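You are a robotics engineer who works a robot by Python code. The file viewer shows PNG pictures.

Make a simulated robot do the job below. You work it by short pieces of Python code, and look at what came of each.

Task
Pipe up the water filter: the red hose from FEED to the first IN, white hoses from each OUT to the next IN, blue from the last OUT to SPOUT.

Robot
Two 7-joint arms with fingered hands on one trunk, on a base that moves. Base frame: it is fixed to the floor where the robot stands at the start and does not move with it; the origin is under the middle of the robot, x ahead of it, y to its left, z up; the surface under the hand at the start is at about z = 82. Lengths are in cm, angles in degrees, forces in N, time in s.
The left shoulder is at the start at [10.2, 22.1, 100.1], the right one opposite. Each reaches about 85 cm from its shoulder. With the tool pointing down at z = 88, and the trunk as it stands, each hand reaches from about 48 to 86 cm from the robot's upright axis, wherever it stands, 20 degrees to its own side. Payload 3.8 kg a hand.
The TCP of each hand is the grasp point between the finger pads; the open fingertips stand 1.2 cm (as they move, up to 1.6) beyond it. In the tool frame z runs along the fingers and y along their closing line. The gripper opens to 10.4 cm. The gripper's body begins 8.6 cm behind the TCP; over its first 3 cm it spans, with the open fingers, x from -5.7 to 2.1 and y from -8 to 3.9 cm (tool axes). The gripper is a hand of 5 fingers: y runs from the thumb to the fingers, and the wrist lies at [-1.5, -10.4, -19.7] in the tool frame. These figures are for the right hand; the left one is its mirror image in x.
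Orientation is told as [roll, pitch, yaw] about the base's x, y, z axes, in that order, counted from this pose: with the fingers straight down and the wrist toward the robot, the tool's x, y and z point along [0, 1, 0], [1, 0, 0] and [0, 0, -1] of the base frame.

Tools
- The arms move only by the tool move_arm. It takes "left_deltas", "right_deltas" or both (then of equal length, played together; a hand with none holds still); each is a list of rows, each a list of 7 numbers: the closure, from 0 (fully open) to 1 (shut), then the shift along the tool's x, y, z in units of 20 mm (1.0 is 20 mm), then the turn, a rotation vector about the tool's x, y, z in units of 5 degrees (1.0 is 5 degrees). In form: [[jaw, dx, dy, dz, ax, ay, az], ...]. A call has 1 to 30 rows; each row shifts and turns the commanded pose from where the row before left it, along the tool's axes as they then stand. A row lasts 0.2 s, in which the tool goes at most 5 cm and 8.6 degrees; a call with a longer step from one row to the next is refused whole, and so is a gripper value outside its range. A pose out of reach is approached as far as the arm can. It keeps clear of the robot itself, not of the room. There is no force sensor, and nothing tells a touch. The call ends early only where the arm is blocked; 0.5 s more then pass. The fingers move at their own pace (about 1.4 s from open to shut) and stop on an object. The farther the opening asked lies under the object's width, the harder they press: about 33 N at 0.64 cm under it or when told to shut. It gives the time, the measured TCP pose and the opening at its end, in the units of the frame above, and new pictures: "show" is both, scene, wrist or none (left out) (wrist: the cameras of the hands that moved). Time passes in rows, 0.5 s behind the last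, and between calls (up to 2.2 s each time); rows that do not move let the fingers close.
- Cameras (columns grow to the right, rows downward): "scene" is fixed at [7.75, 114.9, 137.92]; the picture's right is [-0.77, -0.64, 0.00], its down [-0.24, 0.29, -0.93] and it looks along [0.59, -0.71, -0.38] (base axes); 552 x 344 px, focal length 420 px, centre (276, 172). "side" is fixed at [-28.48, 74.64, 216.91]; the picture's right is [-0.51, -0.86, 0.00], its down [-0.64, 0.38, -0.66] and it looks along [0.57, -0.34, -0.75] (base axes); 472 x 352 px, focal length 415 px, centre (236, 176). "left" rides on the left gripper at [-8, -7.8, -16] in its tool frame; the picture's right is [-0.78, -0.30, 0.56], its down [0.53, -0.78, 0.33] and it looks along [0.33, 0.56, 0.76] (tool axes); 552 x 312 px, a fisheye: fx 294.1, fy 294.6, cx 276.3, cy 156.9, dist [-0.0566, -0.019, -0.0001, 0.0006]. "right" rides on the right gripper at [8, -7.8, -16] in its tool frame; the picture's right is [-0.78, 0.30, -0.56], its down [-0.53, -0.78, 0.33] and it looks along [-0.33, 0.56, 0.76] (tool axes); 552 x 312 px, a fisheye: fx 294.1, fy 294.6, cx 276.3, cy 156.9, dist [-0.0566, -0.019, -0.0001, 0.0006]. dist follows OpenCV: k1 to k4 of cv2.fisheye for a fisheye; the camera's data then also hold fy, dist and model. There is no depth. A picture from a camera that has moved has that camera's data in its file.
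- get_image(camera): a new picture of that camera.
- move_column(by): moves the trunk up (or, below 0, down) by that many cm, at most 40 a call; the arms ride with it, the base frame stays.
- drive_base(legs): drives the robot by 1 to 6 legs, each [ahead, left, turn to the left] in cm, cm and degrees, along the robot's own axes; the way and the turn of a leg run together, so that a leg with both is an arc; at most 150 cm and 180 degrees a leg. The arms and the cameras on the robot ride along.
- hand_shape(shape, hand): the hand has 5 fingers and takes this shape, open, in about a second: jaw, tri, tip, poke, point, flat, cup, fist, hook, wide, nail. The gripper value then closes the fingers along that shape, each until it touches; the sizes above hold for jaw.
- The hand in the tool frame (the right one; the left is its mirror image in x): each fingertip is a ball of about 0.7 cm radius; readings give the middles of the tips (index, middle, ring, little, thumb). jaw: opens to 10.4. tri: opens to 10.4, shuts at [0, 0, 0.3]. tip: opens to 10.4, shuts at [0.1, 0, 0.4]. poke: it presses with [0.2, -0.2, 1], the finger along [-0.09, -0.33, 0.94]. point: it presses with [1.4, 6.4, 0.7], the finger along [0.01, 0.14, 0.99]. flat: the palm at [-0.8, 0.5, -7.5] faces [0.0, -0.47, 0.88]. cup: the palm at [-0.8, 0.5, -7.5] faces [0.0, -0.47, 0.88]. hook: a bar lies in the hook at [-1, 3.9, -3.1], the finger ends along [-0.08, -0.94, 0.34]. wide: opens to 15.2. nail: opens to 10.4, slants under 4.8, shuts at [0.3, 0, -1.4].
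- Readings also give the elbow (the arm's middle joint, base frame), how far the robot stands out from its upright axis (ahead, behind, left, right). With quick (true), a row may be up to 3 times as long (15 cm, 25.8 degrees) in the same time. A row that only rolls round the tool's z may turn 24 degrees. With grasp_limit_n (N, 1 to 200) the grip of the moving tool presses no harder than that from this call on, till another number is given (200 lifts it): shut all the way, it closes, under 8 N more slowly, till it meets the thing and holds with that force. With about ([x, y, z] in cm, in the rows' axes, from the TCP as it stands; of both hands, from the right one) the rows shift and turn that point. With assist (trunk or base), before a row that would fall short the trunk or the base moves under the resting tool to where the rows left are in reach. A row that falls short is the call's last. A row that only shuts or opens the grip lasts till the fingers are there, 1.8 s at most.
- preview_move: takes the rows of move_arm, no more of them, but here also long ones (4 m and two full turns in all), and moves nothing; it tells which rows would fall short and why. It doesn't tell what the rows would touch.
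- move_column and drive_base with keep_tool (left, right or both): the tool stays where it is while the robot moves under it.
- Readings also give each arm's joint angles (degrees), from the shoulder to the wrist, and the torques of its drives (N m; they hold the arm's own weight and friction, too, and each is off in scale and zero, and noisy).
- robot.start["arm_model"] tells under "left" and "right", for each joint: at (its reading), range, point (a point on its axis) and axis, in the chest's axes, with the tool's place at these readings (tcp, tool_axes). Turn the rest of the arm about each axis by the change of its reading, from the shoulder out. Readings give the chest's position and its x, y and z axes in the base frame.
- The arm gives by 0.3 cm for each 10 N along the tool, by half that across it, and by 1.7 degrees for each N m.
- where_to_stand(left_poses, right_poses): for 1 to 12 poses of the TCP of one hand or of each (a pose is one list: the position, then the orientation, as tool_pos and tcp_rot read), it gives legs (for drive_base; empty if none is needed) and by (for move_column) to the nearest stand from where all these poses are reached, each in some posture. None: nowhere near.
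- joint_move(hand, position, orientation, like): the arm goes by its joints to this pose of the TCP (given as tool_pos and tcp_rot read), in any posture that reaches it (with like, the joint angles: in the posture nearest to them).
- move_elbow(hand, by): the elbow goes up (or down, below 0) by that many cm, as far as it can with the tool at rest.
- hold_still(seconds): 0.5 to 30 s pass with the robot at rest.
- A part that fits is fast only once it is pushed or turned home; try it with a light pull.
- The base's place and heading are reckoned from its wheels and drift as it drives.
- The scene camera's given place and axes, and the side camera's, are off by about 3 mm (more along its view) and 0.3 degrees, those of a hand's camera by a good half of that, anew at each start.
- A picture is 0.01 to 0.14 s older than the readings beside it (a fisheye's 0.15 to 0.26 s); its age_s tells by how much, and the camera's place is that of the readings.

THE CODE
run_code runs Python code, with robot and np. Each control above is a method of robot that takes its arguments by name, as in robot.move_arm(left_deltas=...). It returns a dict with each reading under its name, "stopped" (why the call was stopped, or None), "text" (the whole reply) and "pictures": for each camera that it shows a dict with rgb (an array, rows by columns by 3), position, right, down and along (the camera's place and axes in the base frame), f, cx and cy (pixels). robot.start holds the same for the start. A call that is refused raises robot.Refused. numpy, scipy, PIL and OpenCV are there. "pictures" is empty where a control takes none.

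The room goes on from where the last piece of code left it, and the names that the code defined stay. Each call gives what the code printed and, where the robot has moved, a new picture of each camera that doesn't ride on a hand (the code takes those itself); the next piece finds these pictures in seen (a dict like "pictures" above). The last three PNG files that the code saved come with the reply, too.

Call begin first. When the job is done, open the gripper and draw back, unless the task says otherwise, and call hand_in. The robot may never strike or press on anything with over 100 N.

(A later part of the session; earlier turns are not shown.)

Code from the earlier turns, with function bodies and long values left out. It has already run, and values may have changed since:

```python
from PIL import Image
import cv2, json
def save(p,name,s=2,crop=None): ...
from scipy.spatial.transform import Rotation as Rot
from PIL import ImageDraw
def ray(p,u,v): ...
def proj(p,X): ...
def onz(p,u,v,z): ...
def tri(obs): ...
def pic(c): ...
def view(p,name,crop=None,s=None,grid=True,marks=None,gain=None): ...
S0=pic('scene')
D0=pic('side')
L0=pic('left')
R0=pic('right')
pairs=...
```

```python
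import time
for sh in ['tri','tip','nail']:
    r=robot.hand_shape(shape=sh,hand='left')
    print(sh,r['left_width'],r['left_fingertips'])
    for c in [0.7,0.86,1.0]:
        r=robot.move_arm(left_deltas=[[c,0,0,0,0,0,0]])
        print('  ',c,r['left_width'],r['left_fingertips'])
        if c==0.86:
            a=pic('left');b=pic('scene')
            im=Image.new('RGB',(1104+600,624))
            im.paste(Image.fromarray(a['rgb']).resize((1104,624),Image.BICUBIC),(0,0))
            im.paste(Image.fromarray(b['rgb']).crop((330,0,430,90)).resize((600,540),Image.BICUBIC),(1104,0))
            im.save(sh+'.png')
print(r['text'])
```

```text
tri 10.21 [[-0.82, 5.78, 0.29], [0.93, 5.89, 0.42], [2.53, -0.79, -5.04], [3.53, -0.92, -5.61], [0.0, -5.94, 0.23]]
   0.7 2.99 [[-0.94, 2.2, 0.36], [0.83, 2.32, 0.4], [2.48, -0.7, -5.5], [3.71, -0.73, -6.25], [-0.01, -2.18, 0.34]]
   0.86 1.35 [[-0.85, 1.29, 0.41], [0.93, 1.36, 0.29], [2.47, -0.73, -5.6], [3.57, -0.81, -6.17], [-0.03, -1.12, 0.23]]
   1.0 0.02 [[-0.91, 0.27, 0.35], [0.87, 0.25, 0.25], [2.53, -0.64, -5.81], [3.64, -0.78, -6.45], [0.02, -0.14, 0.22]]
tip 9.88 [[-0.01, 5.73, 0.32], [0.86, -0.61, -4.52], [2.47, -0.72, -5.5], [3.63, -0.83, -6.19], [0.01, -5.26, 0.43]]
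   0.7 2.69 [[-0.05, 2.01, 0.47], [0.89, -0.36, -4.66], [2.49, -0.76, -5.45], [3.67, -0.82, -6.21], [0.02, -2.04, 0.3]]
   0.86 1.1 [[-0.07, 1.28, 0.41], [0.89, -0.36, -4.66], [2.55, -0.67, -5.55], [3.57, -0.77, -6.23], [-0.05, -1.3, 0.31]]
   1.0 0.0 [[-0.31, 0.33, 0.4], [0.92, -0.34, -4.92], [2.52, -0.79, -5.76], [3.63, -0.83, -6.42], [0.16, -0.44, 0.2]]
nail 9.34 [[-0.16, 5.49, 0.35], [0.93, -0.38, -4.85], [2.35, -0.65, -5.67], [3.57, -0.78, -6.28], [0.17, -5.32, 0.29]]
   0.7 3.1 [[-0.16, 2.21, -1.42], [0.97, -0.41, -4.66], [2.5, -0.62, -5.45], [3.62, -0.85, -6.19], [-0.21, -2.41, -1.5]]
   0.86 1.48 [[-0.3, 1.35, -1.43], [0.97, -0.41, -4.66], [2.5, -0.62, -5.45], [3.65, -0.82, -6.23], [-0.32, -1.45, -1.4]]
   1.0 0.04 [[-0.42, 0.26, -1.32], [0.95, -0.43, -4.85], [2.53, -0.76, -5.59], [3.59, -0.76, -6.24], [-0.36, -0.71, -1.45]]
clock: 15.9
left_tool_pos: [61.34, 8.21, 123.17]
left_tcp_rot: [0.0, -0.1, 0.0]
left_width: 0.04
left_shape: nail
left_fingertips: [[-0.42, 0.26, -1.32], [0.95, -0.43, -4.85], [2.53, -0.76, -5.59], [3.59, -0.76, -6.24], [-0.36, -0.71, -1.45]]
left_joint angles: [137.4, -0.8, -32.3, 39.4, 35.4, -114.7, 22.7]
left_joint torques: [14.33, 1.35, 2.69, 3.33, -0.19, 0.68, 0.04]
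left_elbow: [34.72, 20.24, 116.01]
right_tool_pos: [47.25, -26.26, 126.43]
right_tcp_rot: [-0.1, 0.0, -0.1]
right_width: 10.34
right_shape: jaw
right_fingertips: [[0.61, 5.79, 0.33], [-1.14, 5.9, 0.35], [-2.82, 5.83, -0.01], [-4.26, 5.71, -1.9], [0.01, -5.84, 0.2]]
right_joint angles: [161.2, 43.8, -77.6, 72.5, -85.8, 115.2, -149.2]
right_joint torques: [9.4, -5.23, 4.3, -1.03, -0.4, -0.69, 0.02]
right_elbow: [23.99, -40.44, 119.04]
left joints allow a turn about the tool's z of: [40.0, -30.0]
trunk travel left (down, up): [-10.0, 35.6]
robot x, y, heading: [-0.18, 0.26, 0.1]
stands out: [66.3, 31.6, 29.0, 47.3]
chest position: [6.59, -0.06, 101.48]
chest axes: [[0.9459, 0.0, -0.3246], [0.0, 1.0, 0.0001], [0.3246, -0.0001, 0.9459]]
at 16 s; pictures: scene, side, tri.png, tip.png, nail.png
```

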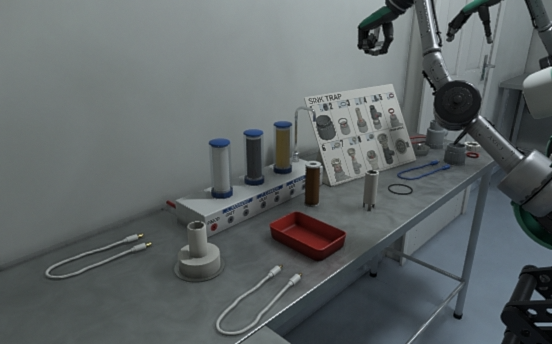

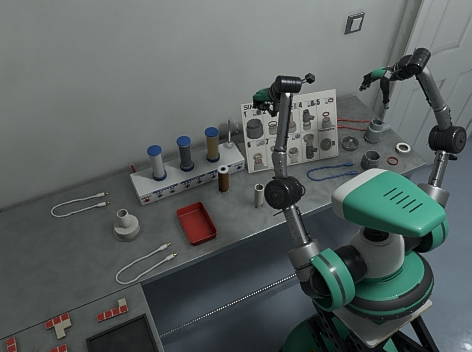

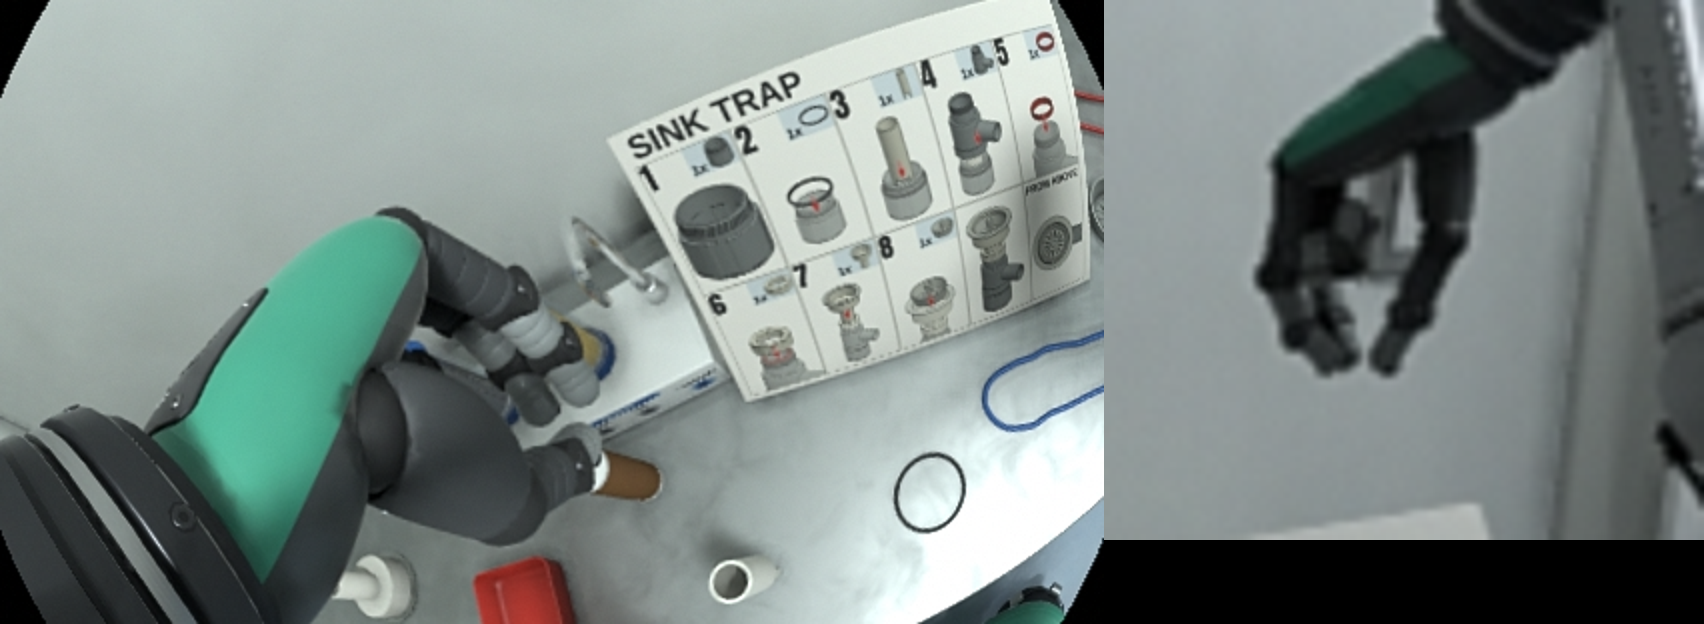

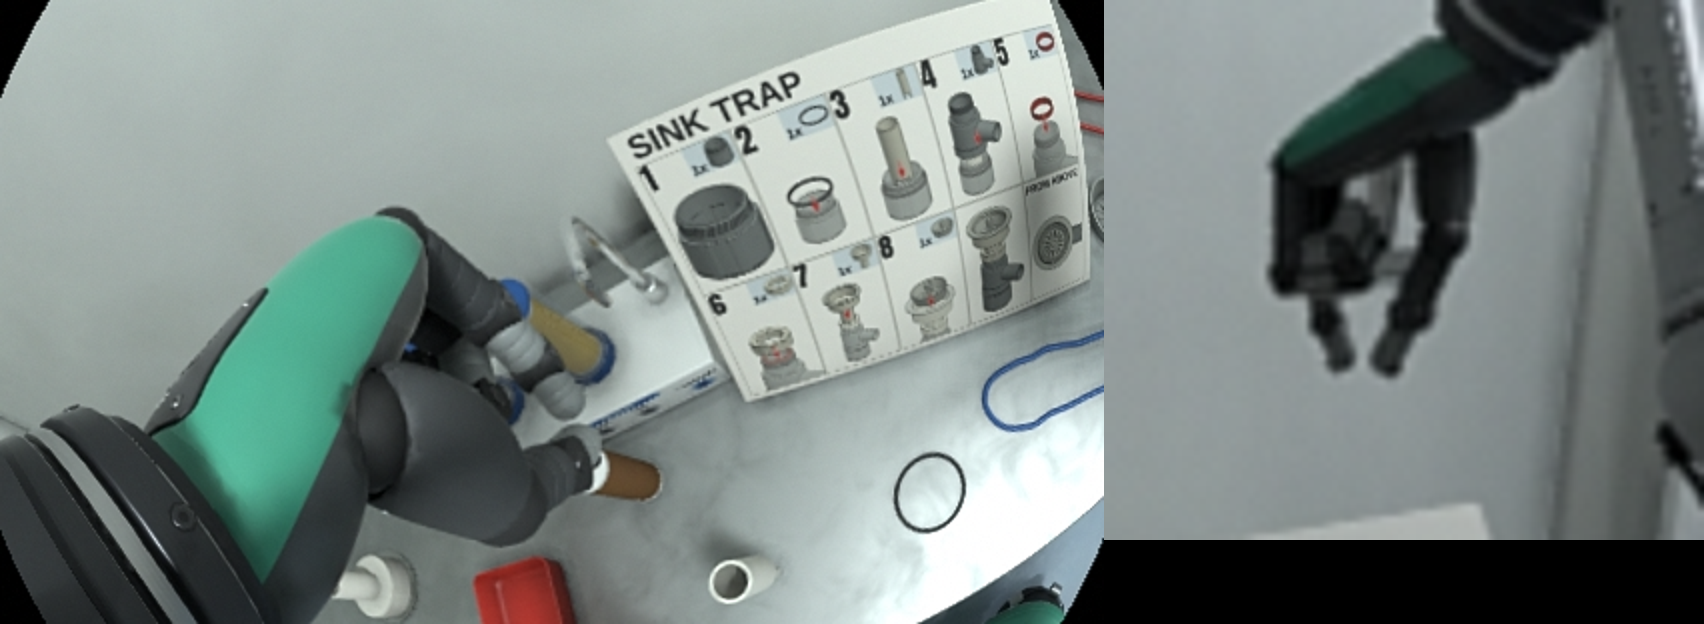

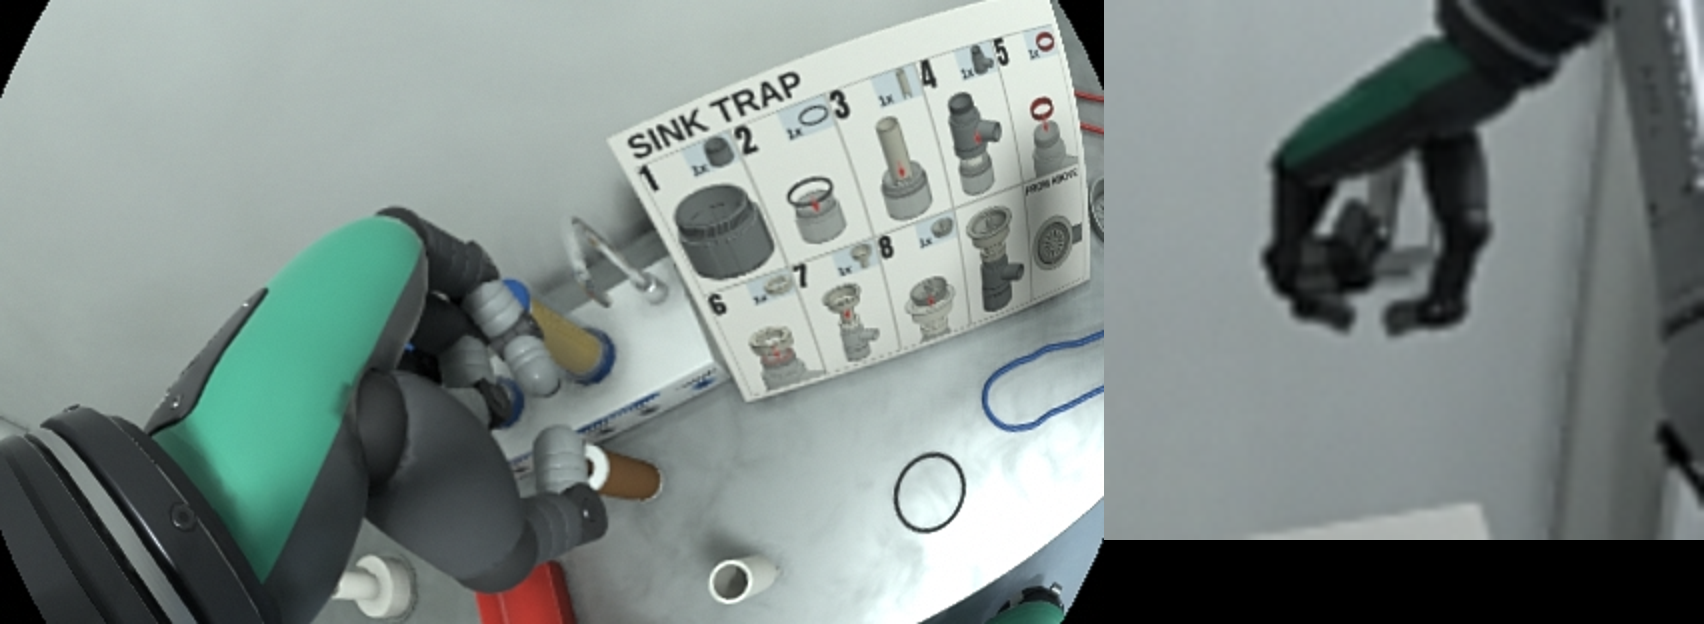

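```python
from scipy.optimize import least_squares
from scipy.spatial.transform import Slerp
RB=np.array([[0,1,0],[1,0,0],[0,0,-1.]]).T
def rpy2R(a): return Rot.from_euler('xyz',a,degrees=True).as_matrix()@RB
def R2rpy(R): return Rot.from_matrix(R@RB.T).as_euler('xyz',degrees=True)
def Rz(a): return Rot.from_euler('z',a,degrees=True).as_matrix()
def Ry(a): return Rot.from_euler('y',a,degrees=True).as_matrix()
def Rx(a): return Rot.from_euler('x',a,degrees=True).as_matrix()
def unit(v): v=np.array(v,float); return v/np.linalg.norm(v)
ST={'r':r}; G={'left':1.0,'right':0.0}
def upd(r):
    if 'left_tool_pos' in r: ST['r']=r
    if r.get('stopped'): print('STOPPED:',r['stopped'])
    return r
def pose(h,r=None):
    r=r or ST['r']; return np.array(r[h+'_tool_pos'],float),rpy2R(r[h+'_tcp_rot'])
def info(h=None):
    r=ST['r']
    for k in ([h] if h else ['left','right']):
        print(k,'pos',r[k+'_tool_pos'],'rot',r[k+'_tcp_rot'],'w',r[k+'_width'],'q',r[k+'_joint angles'],'elb',r[k+'_elbow'])
    print('base',r['robot x, y, heading'],'chest',r['chest position'],'t',r['clock'])
def mkrows(p0,R0,p1,R1,g,sc=2.5,sd=6,n=None):
    rv=Rot.from_matrix(R0.T@R1).as_rotvec()
    if n is None: n=max(1,int(np.ceil(max(np.linalg.norm(p1-p0)/sc,np.degrees(np.linalg.norm(rv))/sd))))
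    rows=[];Rc=R0.copy()
    for i in range(n):
        dp=Rc.T@((p1-p0)/n)/2
        rows.append([float(g),*map(float,dp),*map(float,np.degrees(rv/n)/5)])
        Rc=Rc@Rot.from_rotvec(rv/n).as_matrix()
    return rows
def pathrows(h,wps,g=None,sc=2.5,sd=6):
    p,R=pose(h); rows=[]; g=G[h] if g is None else g
    for (p1,R1) in wps:
        p1=p if p1 is None else np.array(p1,float); R1=R if R1 is None else R1
        rows+=mkrows(p,R,p1,R1,g,sc,sd); p,R=p1,R1
    return rows
def run(h,rows,**kw):
    for i in range(0,len(rows),30):
        r=upd(robot.move_arm(**{h+'_deltas':rows[i:i+30]},**kw))
        G[h]=rows[min(i+29,len(rows)-1)][0]
        if r.get('stopped'): break
    return r
def go(h,p=None,R=None,g=None,sc=2.5,sd=6,**kw):
    r=run(h,pathrows(h,[(p,R)],g,sc,sd),**kw)
    if p is not None:
        e=np.linalg.norm(pose(h)[0]-np.array(p))
        if e>0.5: print('!! off target by',round(e,2)); print(r['text'][:400])
    return r
def path(h,wps,g=None,sc=2.5,sd=6,**kw):
    r=run(h,pathrows(h,wps,g,sc,sd),**kw)
    if wps[-1][0] is not None:
        e=np.linalg.norm(pose(h)[0]-np.array(wps[-1][0]))
        if e>0.5: print('!! off target by',round(e,2)); print(r['text'][:400])
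    return r
def rel(h,d,rv=(0,0,0),g=None,sc=1.0,sd=4,**kw):
    p,R=pose(h); R1=Rot.from_rotvec(np.radians(rv)).as_matrix()@R
    return run(h,mkrows(p,R,p+np.array(d,float),R1,G[h] if g is None else g,sc,sd),**kw)
def grip(h,g,**kw): return run(h,[[float(g),0,0,0,0,0,0]],**kw)
def prev(h,wps):
    rows=pathrows(h,wps,None,1e3,1e3)
    r=robot.preview_move(**{h+'_deltas':rows}); print(r['text']); return r
AM=robot.start['arm_model']
def chest(r=None):
    r=r or ST['r']; A=np.array(r['chest axes']).T; u,_,vt=np.linalg.svd(A); return np.array(r['chest position']),u@vt
def fk(h,q,ch=None):
    m=AM[h]; c,C=ch or chest(); Rm=np.eye(3);t=np.zeros(3);pts=[];axs=[]
    for i in range(7):
        a=unit(m['axis'][i]);p=np.array(m['point'][i])
        pts.append(c+C@(Rm@p+t)); axs.append(C@Rm@a)
        Ri=Rot.from_rotvec(a*np.radians(q[i]-m['at'][i])).as_matrix()
        t=t+Rm@(p-Ri@p); Rm=Rm@Ri
    return c+C@(Rm@np.array(m['tcp'])+t), C@Rm@np.array(m['tool_axes']).T, np.array(pts), np.array(axs)
def ik(h,p,R,q0,ch=None,w=0.003,margin=3):
    rg=np.array(AM[h]['range']); lo,hi=rg[:,0]+margin,rg[:,1]-margin
    q0=np.clip(q0,lo+.01,hi-.01)
    def f(q):
        P,Q,_,_=fk(h,q,ch)
        return np.r_[P-p,np.degrees(Rot.from_matrix(R.T@Q).as_rotvec())*0.3,w*(q-q0)]
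    s=least_squares(f,q0,bounds=(lo,hi),max_nfev=60)
    return s.x,float(np.linalg.norm(s.fun[:6]))
for h in ['left','right']:
    P,Q,pts,_=fk(h,ST['r'][h+'_joint angles']); print(P,R2rpy(Q),pts[3])
CAM={}
for h,pp in (('left',L0),('right',R0)):
    p,R=pose(h,robot.start)
    CAM[h]=(R.T@(pp['position']-p), R.T@np.array([pp['right'],pp['down'],pp['along']]).T); print(CAM[h])
def vcam(h,p,R):
    c=dict(L0); c['position']=p+R@CAM[h][0]; M=R@CAM[h][1]; c['right'],c['down'],c['along']=M.T; return c
SOCK=np.array([[80.36,52.53,84.35],[79.86,47.18,84.35],[79.5,41.55,84.35],[78.95,35.11,84.35],[78.55,29.48,84.35],[78.05,22.91,84.35],[77.6,17.3,84.35],[77.15,11.5,84.35]])
for p,a in [((68,48,104),(0,-30,0)),((66,50,102),(0,-35,10)),((66,50,102),(20,-30,0))]:
    c=vcam('left',np.array(p,float),rpy2R(a)); print(p,a,c['position'],[proj(c,s).round().tolist() for s in SOCK])
```

```text
[ 61.54   8.28 123.27] [-0.01  0.05  0.06] [ 34.79  20.07 116.32]
[ 47.38 -26.15 126.6 ] [-0.04  0.08  0.05] [ 23.95 -40.29 118.86]
(array([ -7.84,  -7.69, -16.04]), array([[-0.78,  0.53,  0.34],
       [-0.3 , -0.78,  0.55],
       [ 0.56,  0.33,  0.76]]))
(array([  7.98,  -7.84, -16.13]), array([[-0.78, -0.54, -0.33],
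       [ 0.3 , -0.78,  0.56],
       [-0.56,  0.33,  0.76]]))
(68, 48, 104) (0, -30, 0) [ 53.32  40.16 114.05] [[345.0, 249.0], [379.0, 234.0], [416.0, 214.0], [456.0, 191.0], [489.0, 169.0], [521.0, 144.0], [544.0, 124.0], [561.0, 106.0]]
(66, 50, 102) (0, -35, 10) [ 52.09  39.59 110.73] [[370.0, 228.0], [405.0, 215.0], [443.0, 199.0], [486.0, 178.0], [519.0, 159.0], [552.0, 138.0], [573.0, 121.0], [590.0, 105.0]]
(66, 50, 102) (20, -30, 0) [ 53.14  37.15 108.89] [[396.0, 196.0], [427.0, 174.0], [459.0, 148.0], [496.0, 115.0], [524.0, 86.0], [550.0, 55.0], [565.0, 32.0], [575.0, 12.0]]
at 16 s; pictures: none, as the robot has not moved
```

```python
prev('left',[((64,30,116),rpy2R((0,-15,0))),((67,42,103),rpy2R((0,-32,0)))])
path('left',[((64,30,116),rpy2R((0,-15,0))),((67,42,103),rpy2R((0,-32,0)))]); info()
A1=pic('left'); view(A1,'a.png',None,2.5,marks=SOCK)
view(A1,'b.png',(290,110,552,300),5,grid=False,gain=1)
```

```text
every row is in reach
left fingertips at the last pose, as now bent (base frame): [[66.5, 41.7, 104.4], [64.1, 43.0, 106.9], [63.4, 44.6, 107.4], [63.0, 45.7, 107.9], [65.6, 41.8, 103.9]]
left pos [67.04, 42.11, 103.04] rot [0.0, -31.8, 0.1] w 0.04 q [69.3, 64.6, -14.4, 97.2, 58.0, -62.5, 14.4] elb [21.95, 48.46, 94.09]
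right pos [47.23, -26.21, 126.42] rot [-0.1, 0.0, -0.1] w 10.34 q [161.0, 44.1, -77.8, 73.0, -85.6, 114.9, -149.0] elb [23.86, -40.42, 118.83]
base [-0.18, 0.26, 0.1] chest [6.39, -0.05, 101.54] t 20.0
at 20 s; pictures: scene, side, a.png, b.png
```

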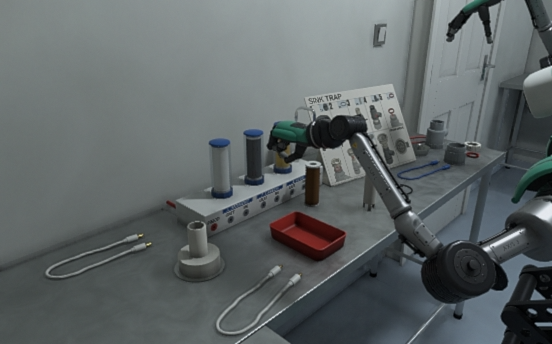

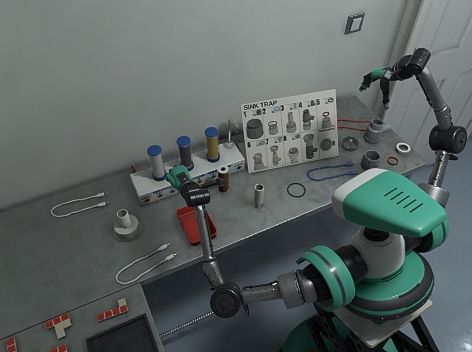

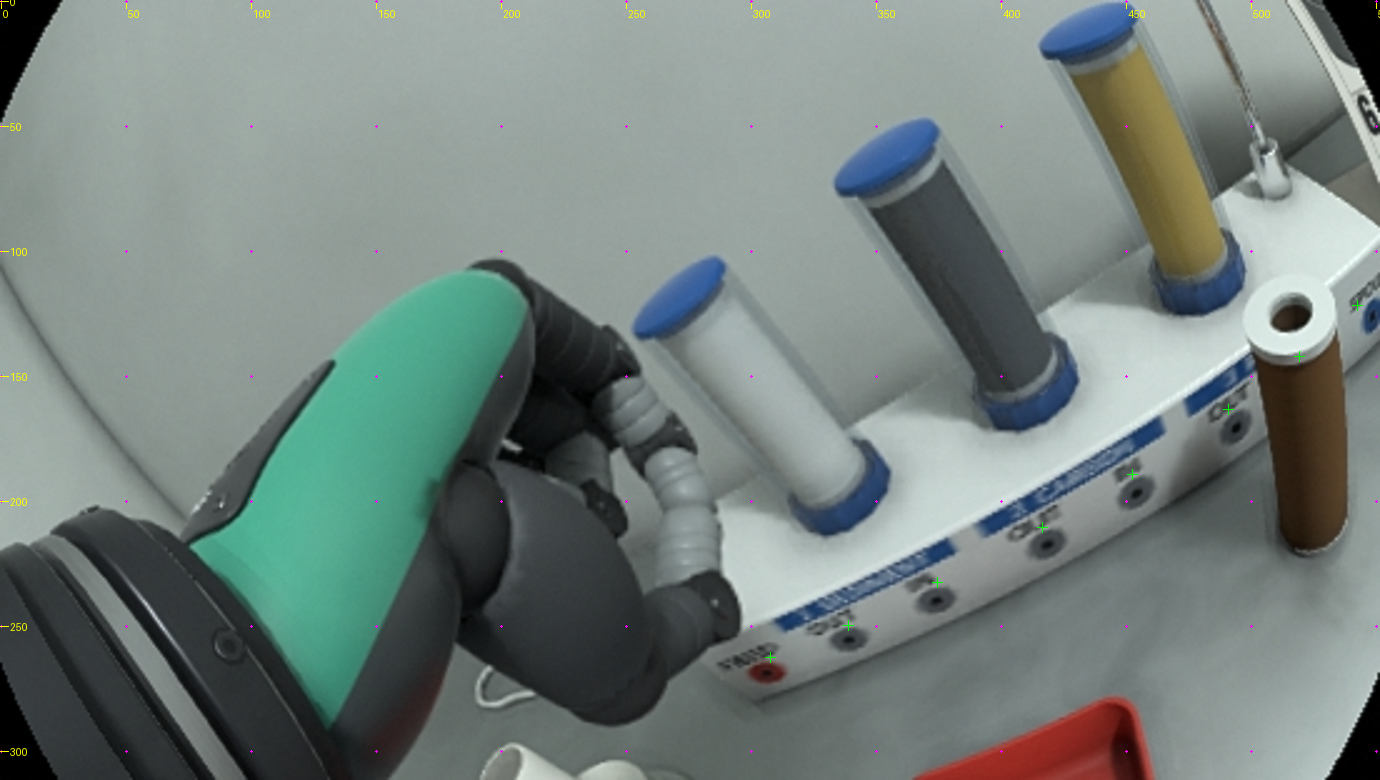

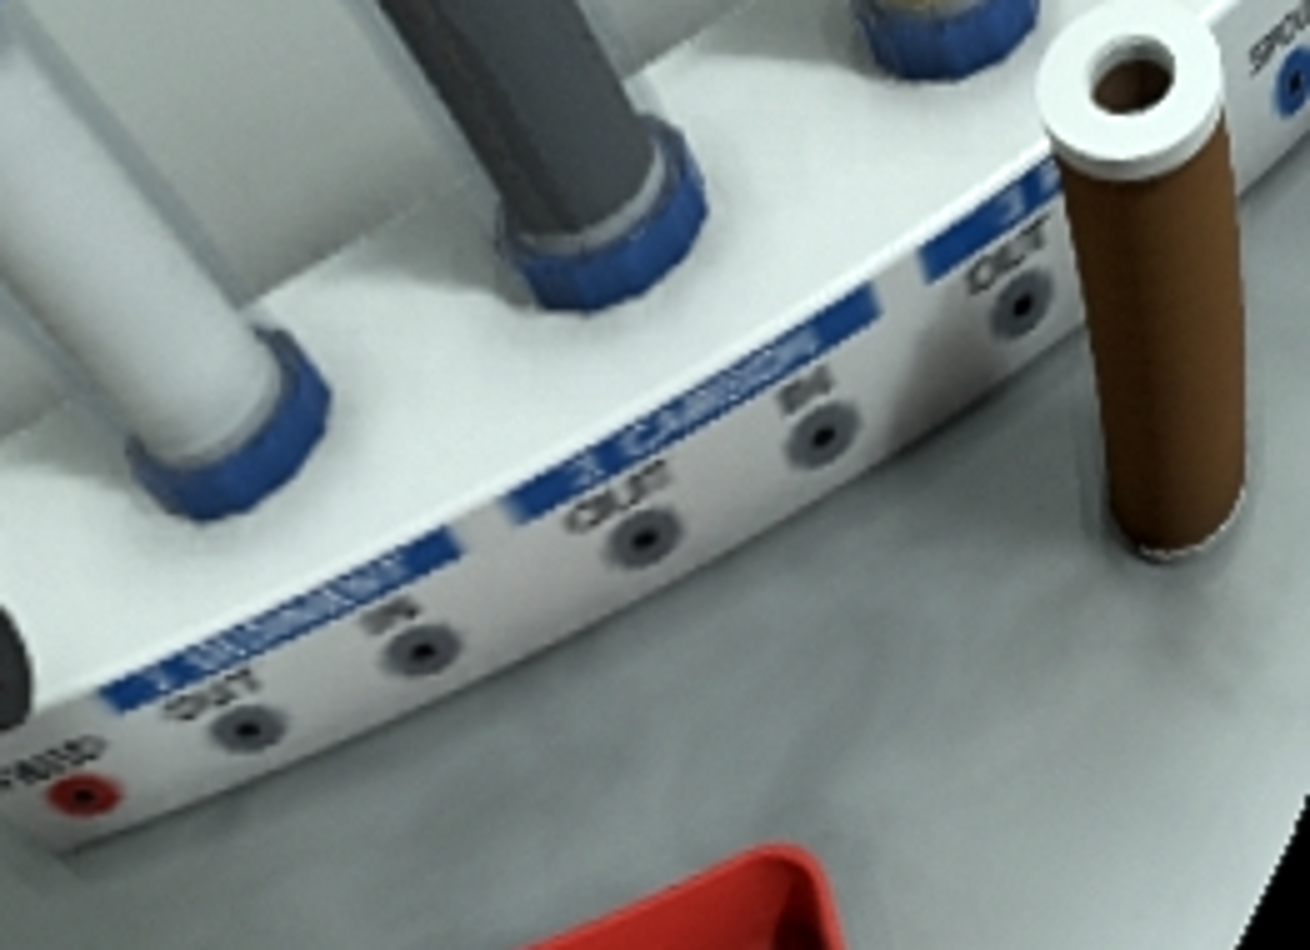

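```python
VIEWS=[]
def snap(h,tag=None):
    p=pic(h); p['tcp']=pose(h); p['hand']=h; p['q']=ST['r'][h+'_joint angles']; p['base']=ST['r']['robot x, y, heading']; p['ch']=chest(); p['tag']=tag
    return p
VIEWS.append(snap('left'))
for p,a in [((73,46,97),(0,-40,0)),((73,52,97),(0,-30,25)),((72,40,99),(-20,-30,20)),((70,36,103),(-15,-15,45)),((68,34,104),(0,-45,-10))]:
    go('left',np.array(p,float),rpy2R(a)); info('left'); robot.hold_still(seconds=0.5)
    VIEWS.append(snap('left'))
def sheet(ps,name,marks=None,s=1.25,cols=2):
    ims=[view(p,'tmp.jpg',None,s,grid=False,marks=marks) for p in ps]
    w,h=ims[0].size; rows=(len(ims)+cols-1)//cols
    im=Image.new('RGB',(w*cols,h*rows))
    for i,k in enumerate(ims): im.paste(k,(i%cols*w,i//cols*h))
    im.save(name)
sheet(VIEWS,'a.png',SOCK)
for v in VIEWS:
    p,R=v['tcp']; print(R.T@(v['position']-p), Rot.from_matrix(CAM['left'][1].T@R.T@np.array([v['right'],v['down'],v['along']]).T).as_rotvec(degrees=True))
```

```text
left pos [73.12, 46.03, 96.92] rot [0.2, -40.0, -0.2] w 0.04 q [61.7, 59.4, -14.1, 85.6, 56.9, -41.6, 4.6] elb [22.85, 46.92, 91.13]
base [-0.18, 0.26, 0.1] chest [6.35, -0.06, 101.54] t 24.1
left pos [72.89, 51.96, 96.91] rot [-0.3, -30.1, 25.2] w 0.04 q [74.0, 53.3, -19.8, 80.1, 27.8, -62.8, 27.4] elb [26.9, 45.0, 92.08]
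base [-0.18, 0.26, 0.1] chest [6.4, -0.07, 101.53] t 26.5
left pos [71.97, 39.91, 99.03] rot [-19.7, -29.8, 19.7] w 0.04 q [66.7, 51.0, -11.6, 92.4, 43.3, -61.9, 31.2] elb [25.92, 44.33, 89.58]
base [-0.18, 0.26, 0.1] chest [6.38, -0.06, 101.54] t 29.1
left pos [70.01, 36.05, 103.06] rot [-15.1, -15.2, 45.2] w 0.04 q [89.6, 38.3, -26.9, 88.1, 19.6, -99.3, 54.3] elb [33.49, 39.37, 94.85]
base [-0.18, 0.26, 0.1] chest [6.38, -0.07, 101.54] t 31.8
left pos [68.03, 34.01, 104.11] rot [-0.1, -45.0, -9.8] w 0.04 q [59.9, 59.9, -9.0, 106.0, 55.8, -48.7, 14.3] elb [22.03, 47.15, 90.67]
base [-0.18, 0.26, 0.1] chest [6.45, 0.04, 101.43] t 35.2
[ -8.01  -7.74 -15.95] [-0.05  0.06 -0.01]
[ -7.98  -7.9  -15.98] [ 0.24  0.06 -0.05]
[ -8.03  -7.79 -16.03] [ 0.07 -0.01  0.2 ]
[ -7.85  -7.75 -16.09] [0.05 0.07 0.02]
[ -7.9   -7.85 -16.02] [0.17 0.   0.05]
[ -7.89  -7.92 -16.08] [ 0.13  0.17 -0.12]
at 36 s; pictures: scene, side, a.png
```

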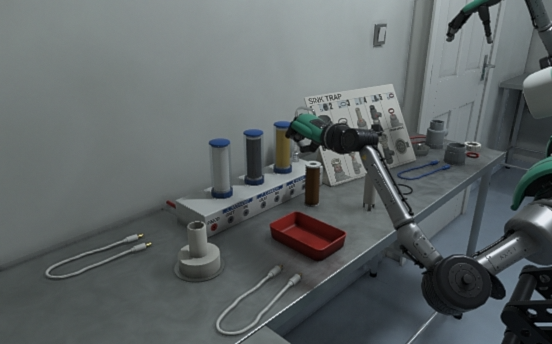

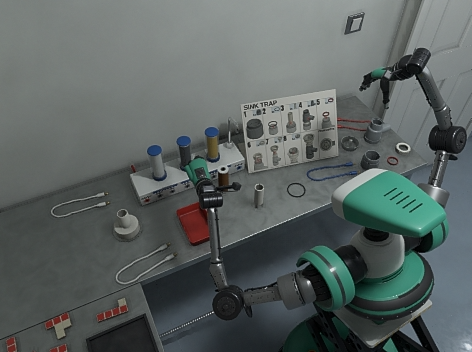

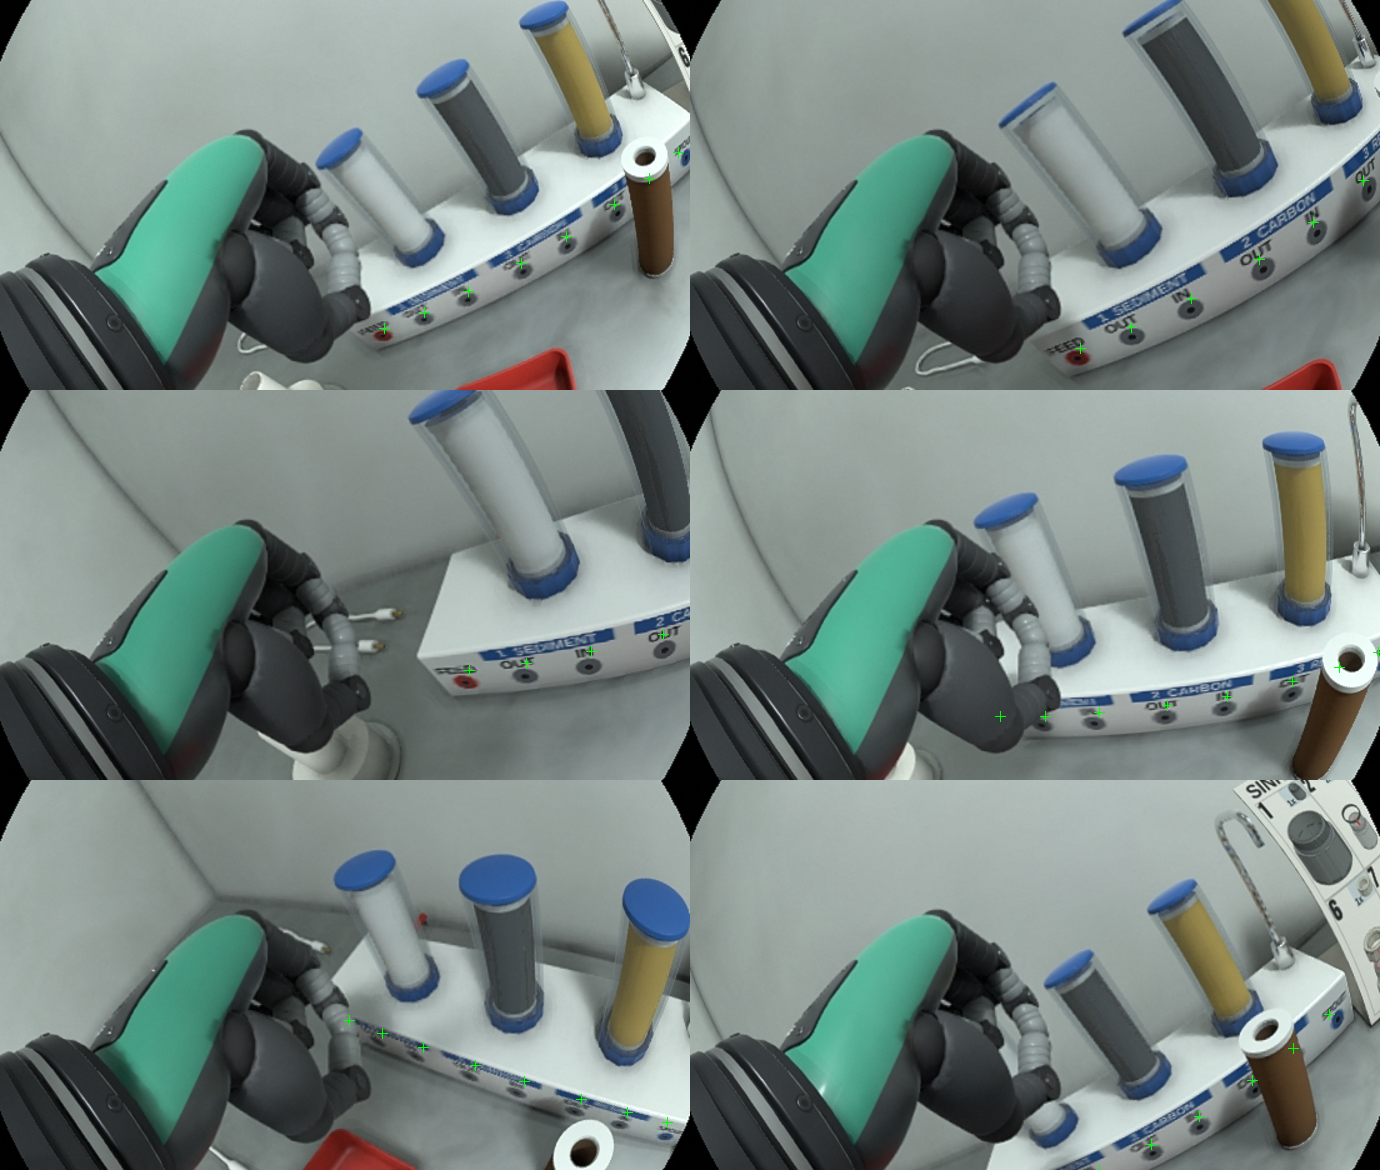

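```python
from scipy.ndimage import map_coordinates, gaussian_filter
def projN(p,X):
    d=np.asarray(X,float)-np.array(p['position'])
    x,y,z=d@np.array(p['right']),d@np.array(p['down']),d@np.array(p['along'])
    fx=p['f']; fy=p.get('fy',fx)
    if p.get('model')=='fisheye':
        r=np.maximum(np.hypot(x,y),1e-9); t=np.arctan2(r,z); k=p['dist']
        td=t*(1+k[0]*t**2+k[1]*t**4+k[2]*t**6+k[3]*t**8)
        return np.stack([p['cx']+fx*td*x/r,p['cy']+fy*td*y/r],-1)
    return np.stack([p['cx']+fx*x/z,p['cy']+fy*y/z],-1)
def sample(p,X,order=3):
    uv=projN(p,X); a=np.asarray(p['rgb']).astype(np.float32)
    return np.stack([map_coordinates(a[...,c],[uv[...,1],uv[...,0]],order=order,mode='constant') for c in range(3)],-1)
def rect(p,O,ex,ey,xr,yr,res):
    xs=np.arange(xr[0],xr[1],res); ys=np.arange(yr[1],yr[0],-res)
    X=np.array(O)+xs[None,:,None]*np.array(ex)+ys[:,None,None]*np.array(ey)
    return sample(p,X),xs,ys
DIN=np.array([np.cos(np.radians(-4.5)),np.sin(np.radians(-4.5)),0]); EZ=np.array([0,0,1.]); ER=np.cross(DIN,EZ)
def findsock(p,X0,sr=1.2):
    res=0.04
    im,xs,ys=rect(p,X0,ER,EZ,(-sr-1.3,sr+1.3),(-sr-1.3,sr+1.3),res)
    g=im[...,1].astype(np.float32)
    t=np.arange(-1.2,1.2001,res); rr=np.hypot(*np.meshgrid(t,t))
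    T=np.where(rr<0.25,0.1,np.where(rr<0.85,0.45,1.0)).astype(np.float32); T=gaussian_filter(T,2)
    m=cv2.matchTemplate(g,T,cv2.TM_CCOEFF_NORMED,mask=(rr<1.15).astype(np.float32))
    m=np.nan_to_num(m,nan=-1,posinf=-1,neginf=-1)
    j,i=np.unravel_index(np.argmax(m),m.shape); k=len(t)//2
    X=X0+xs[i+k]*ER+ys[j+k]*EZ
    return projN(p,X),float(m[j,i]),X
OBS=[]
for vi,v in enumerate(VIEWS):
    for si,s in enumerate(SOCK):
        s=s+[-0.9,0,-0.1]; u=proj(v,s)
        if not(8<u[0]<544 and 8<u[1]<304): continue
        uv,sc,X=findsock(v,s,0.7)
        print(vi,si,uv,round(sc,2),X-s)
        if sc>0.8: OBS.append((vi,si,uv))
for si in range(8):
    o=[(VIEWS[a],*uv) for a,b,uv in OBS if b==si]
    if len(o)>1: print(si,*tri(o))
im,_,_=rect(VIEWS[1],SOCK[0]+[-0.9,0,0],ER,EZ,(-3,33),(-3,5),0.025); Image.fromarray(np.clip(im,0,255).astype(np.uint8)).save('a.png')
```

```text
0 0 [305.86 268.35] 0.87 [ 0.03  0.44 -0.08]
0 1 [338.91 255.2 ] 0.89 [ 0.02  0.2  -0.08]
0 2 [374.04 239.55] 0.89 [ 0.03  0.4  -0.24]
0 3 [418.18 217.14] 0.89 [ 0.02  0.2  -0.24]
0 4 [453.88 196.75] 0.87 [ 0.03  0.36 -0.36]
0 5 [493.13 171.01] 0.85 [ 0.03  0.32 -0.44]
0 6 [518.99 149.38] 0.32 [ 0.06  0.8  -0.12]
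1 0 [309.52 286.27] 0.82 [ 0.03  0.44 -0.16]
1 1 [353.54 269.27] 0.78 [ 0.01  0.16 -0.16]
1 2 [400.43 247.66] 0.76 [ 0.03  0.36 -0.28]
1 3 [458.33 215.64] 0.75 [ 0.01  0.12 -0.32]
1 4 [501.46 186.28] 0.75 [ 0.02  0.2  -0.4 ]
1 5 [542.52 151.94] 0.77 [ 0.01  0.12 -0.48]
2 0 [372.24 233.42] 0.83 [ 0.03  0.44 -0.36]
2 1 [420.02 228.83] 0.81 [ 0.01  0.16 -0.36]
2 2 [470.97 221.27] 0.74 [ 0.03  0.32 -0.56]
2 3 [531.37 207.73] 0.74 [ 0.    0.   -0.56]
3 0 [248.17 262.8 ] 0.37 [-0.05 -0.68  0.76]
3 1 [280.72 268.01] 0.8 [ 0.03  0.44 -0.32]
3 2 [323.21 266.55] 0.87 [ 0.05  0.6  -0.48]
3 3 [379.94 261.7 ] 0.87 [ 0.02  0.28 -0.48]
3 4 [427.1  254.95] 0.84 [ 0.03  0.4  -0.6 ]
3 5 [479.98 243.66] 0.84 [ 0.03  0.32 -0.68]
3 6 [527.27 221.26] 0.29 [-0.06 -0.76  0.8 ]
4 0 [273.02 193.97] 0.21 [0.03 0.36 0.64]
4 1 [301.64 208.89] 0.93 [ 0.04  0.52 -0.64]
4 2 [332.11 220.19] 0.83 [ 0.06  0.8  -0.76]
4 3 [374.65 235.92] 0.81 [ 0.04  0.48 -0.76]
4 4 [412.38 248.5 ] 0.55 [ 0.05  0.6  -0.76]
4 5 [459.71 263.36] 0.36 [ 0.03  0.32 -0.76]
4 6 [498.59 270.73] 0.39 [0.02 0.28 0.4 ]
4 7 [530.98 278.39] 0.55 [0.04 0.48 0.52]
5 3 [369.86 298.42] 0.87 [ 0.03  0.32 -0.4 ]
5 4 [407.34 277.38] 0.86 [ 0.04  0.48 -0.48]
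5 5 [449.71 249.44] 0.53 [ 0.05  0.64 -0.56]
5 6 [485.99 220.66] 0.36 [ 0.01  0.12 -0.56]
5 7 [517.85 191.  ] 0.86 [-0.04 -0.52 -0.64]
0 [79.11 52.69 84.47] [0.57, 0.31, 0.62]
1 [78.58 47.18 84.5 ] [0.43, 0.73, 1.0, 0.51]
2 [78.25 41.89 84.38] [0.45, 0.65, 0.23]
3 [77.76 35.34 84.23] [0.68, 0.25, 0.2, 0.47]
4 [77.27 29.93 84.24] [0.61, 0.19, 0.44]
5 [76.24 23.66 84.88] [0.22, 0.24]
at 36 s; pictures: a.png
```

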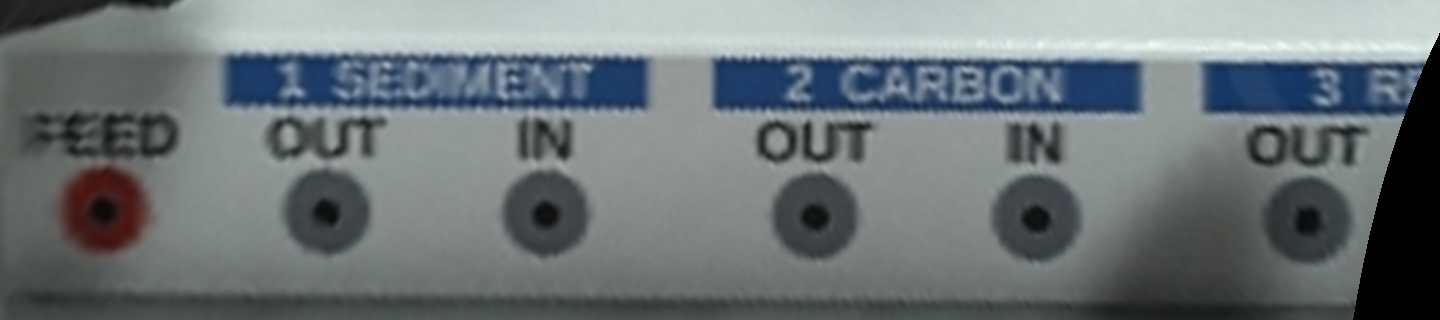

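```python
def findsock(p,X0,sr=0.7):
    res=0.03
    im,xs,ys=rect(p,X0,ER,EZ,(-sr-1.4,sr+1.4),(-sr-1.4,sr+1.4),res)
    g=im[...,1].astype(np.float32)
    t=np.arange(-45,46)*res; xx,yy=np.meshgrid(t,t); rr=np.hypot(xx,yy)
    T=np.where(rr<0.33,0.15,np.where(rr<1.08,0.6,1.0)).astype(np.float32); T=gaussian_filter(T,3)
    m=cv2.matchTemplate(g,T,cv2.TM_CCOEFF_NORMED,mask=((rr<1.35)&(yy>-0.95)).astype(np.float32))
    m=np.nan_to_num(m,nan=-1,posinf=-1,neginf=-1)
    j,i=np.unravel_index(np.argmax(m),m.shape); k=len(t)//2
    X=X0+xs[i+k]*ER+ys[j+k]*EZ
    return projN(p,X),float(m[j,i]),X
SOCK=SOCK+[-1.25,0.25,0]
def getobs(views,th=0.85):
    O=[]
    for vi,v in enumerate(views):
        for si,s in enumerate(SOCK):
            u=proj(v,s)
            if not(8<u[0]<544 and 8<u[1]<304): continue
            uv,sc,X=findsock(v,s,0.7)
            if sc>th: O.append((vi,si,uv,sc))
    return O
OBS=getobs(VIEWS); print([(a,b,round(s,2)) for a,b,_,s in OBS])
def camM(p): return np.array([p['right'],p['down'],p['along']]).T
def adj(p,x):
    c=dict(p); M=camM(p); c['position']=p['position']+M@x[:3]; M=M@Rot.from_rotvec(x[3:6],degrees=True).as_matrix(); c['right'],c['down'],c['along']=M.T; return c
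def sockline(x):
    er=np.array([np.sin(np.radians(x[3])),-np.cos(np.radians(x[3])),0]); s=np.r_[0,x[4:11]]
    return x[:3]+s[:,None]*er
def f(x):
    S=sockline(x); out=[]
    for vi,si,uv,sc in OBS:
        c=adj(adj(VIEWS[vi],x[11:17]),x[17+6*vi:23+6*vi]); out+=list((proj(c,S[si])-uv)/0.25)
    out+=list(x[11:14]/0.2)+list(x[14:17]/0.2)+list(x[17:]/0.02)+[(x[9]-x[8]-5.5)*10]
    return np.array(out)
x0=np.r_[SOCK[0],-4.5,np.linalg.norm(SOCK[1:]-SOCK[0],axis=1),np.zeros(6+6*len(VIEWS))]
s=least_squares(f,x0); print(s.x[:17]); print(np.std(s.fun[:2*len(OBS)])*0.25); print(sockline(s.x)); print(s.x[17:].reshape(-1,6))
print(np.sqrt(np.diag(np.linalg.inv(s.jac.T@s.jac)))[:17])
```

```text
[(0, 0, 0.92), (0, 1, 0.97), (0, 2, 0.98), (0, 3, 0.98), (0, 4, 0.98), (0, 5, 0.95), (1, 0, 0.92), (1, 1, 0.98), (1, 2, 0.98), (1, 3, 0.98), (1, 4, 0.98), (1, 5, 0.95), (2, 0, 0.92), (2, 1, 0.97), (2, 2, 0.98), (2, 3, 0.98), (3, 1, 0.87), (3, 2, 0.98), (3, 3, 0.98), (3, 4, 0.98), (3, 5, 0.95), (4, 1, 0.91), (4, 2, 0.93), (4, 3, 0.94), (4, 4, 0.96), (4, 5, 0.93), (4, 6, 0.97), (4, 7, 0.94), (5, 3, 0.98), (5, 4, 0.98), (5, 7, 0.96)]
[79.32 52.63 84.06 -4.85  5.52 10.92 17.54 22.96 29.52 35.01 41.53  0.22  0.11  0.22  0.01  0.12 -0.14]
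0.1521491707759657
[[79.32 52.63 84.06]
 [78.86 47.13 84.06]
 [78.4  41.75 84.06]
 [77.84 35.15 84.06]
 [77.38 29.75 84.06]
 [76.83 23.22 84.06]
 [76.36 17.75 84.06]
 [75.81 11.24 84.06]]
[[ 0.01  0.02 -0.01 -0.01  0.01  0.  ]
 [ 0.    0.01 -0.01 -0.01  0.    0.  ]
 [-0.   -0.02  0.    0.01 -0.   -0.  ]
 [ 0.02  0.01  0.   -0.    0.01 -0.  ]
 [-0.01 -0.    0.    0.01 -0.01  0.  ]
 [-0.01 -0.02  0.01  0.01 -0.01 -0.  ]]
[0.08 0.06 0.14 0.1  0.03 0.04 0.05 0.07 0.09 0.1  0.11 0.11 0.09 0.06 0.09 0.11 0.11]
at 36 s; pictures: none, as the robot has not moved
```

```python
SX=s.x.copy(); SOCK=sockline(SX); CAL={'left':SX[11:17].copy(),'right':np.zeros(6)}
DIN=np.array([np.cos(np.radians(SX[3])),np.sin(np.radians(SX[3])),0]); ER=np.cross(DIN,EZ)
def cal(p): return adj(p,CAL[p['hand']]) if 'hand' in p else p
WV=[]
path('left',[((58,52,104),rpy2R((0,-15,0))),((57,59,92),rpy2R((0,0,0)))]); info('left'); WV.append(cal(snap('left')))
go('left',np.array([56,58,89.]),rpy2R((-30,0,0))); info('left'); WV.append(cal(snap('left')))
go('left',np.array([60,58,90.]),rpy2R((15,-10,20))); info('left'); WV.append(cal(snap('left')))
for i,v in enumerate(WV):
    u=proj(v,(54.5,55,82.5)); print(u); view(v,'abc'[i]+'.png',(max(0,u[0]-100),max(0,u[1]-80),min(552,u[0]+100),min(312,u[1]+80)),6)
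```

```text
left pos [57.11, 59.02, 91.81] rot [-0.1, -0.1, -0.3] w 0.04 q [70.0, 71.9, -14.3, 70.0, 73.6, -84.5, -15.0] elb [19.37, 49.43, 96.26]
base [-0.18, 0.26, 0.1] chest [6.48, 0.04, 101.42] t 41.7
left pos [56.03, 57.9, 89.1] rot [-30.3, -0.2, 0.1] w 0.04 q [72.6, 65.5, -8.0, 47.9, 87.6, -92.3, -17.6] elb [22.03, 48.49, 95.05]
base [-0.18, 0.26, 0.1] chest [6.47, 0.04, 101.42] t 43.5
left pos [59.95, 58.23, 89.87] rot [15.2, -9.8, 20.2] w 0.04 q [59.8, 75.6, -19.4, 90.7, 46.9, -74.2, 20.3] elb [17.64, 50.13, 95.84]
base [-0.18, 0.26, 0.1] chest [6.41, 0.0, 101.21] t 46.0
[384.78 230.86]
[322.91 243.64]
[379.63 293.06]
at 46 s; pictures: scene, side, a.png, b.png, c.png
```

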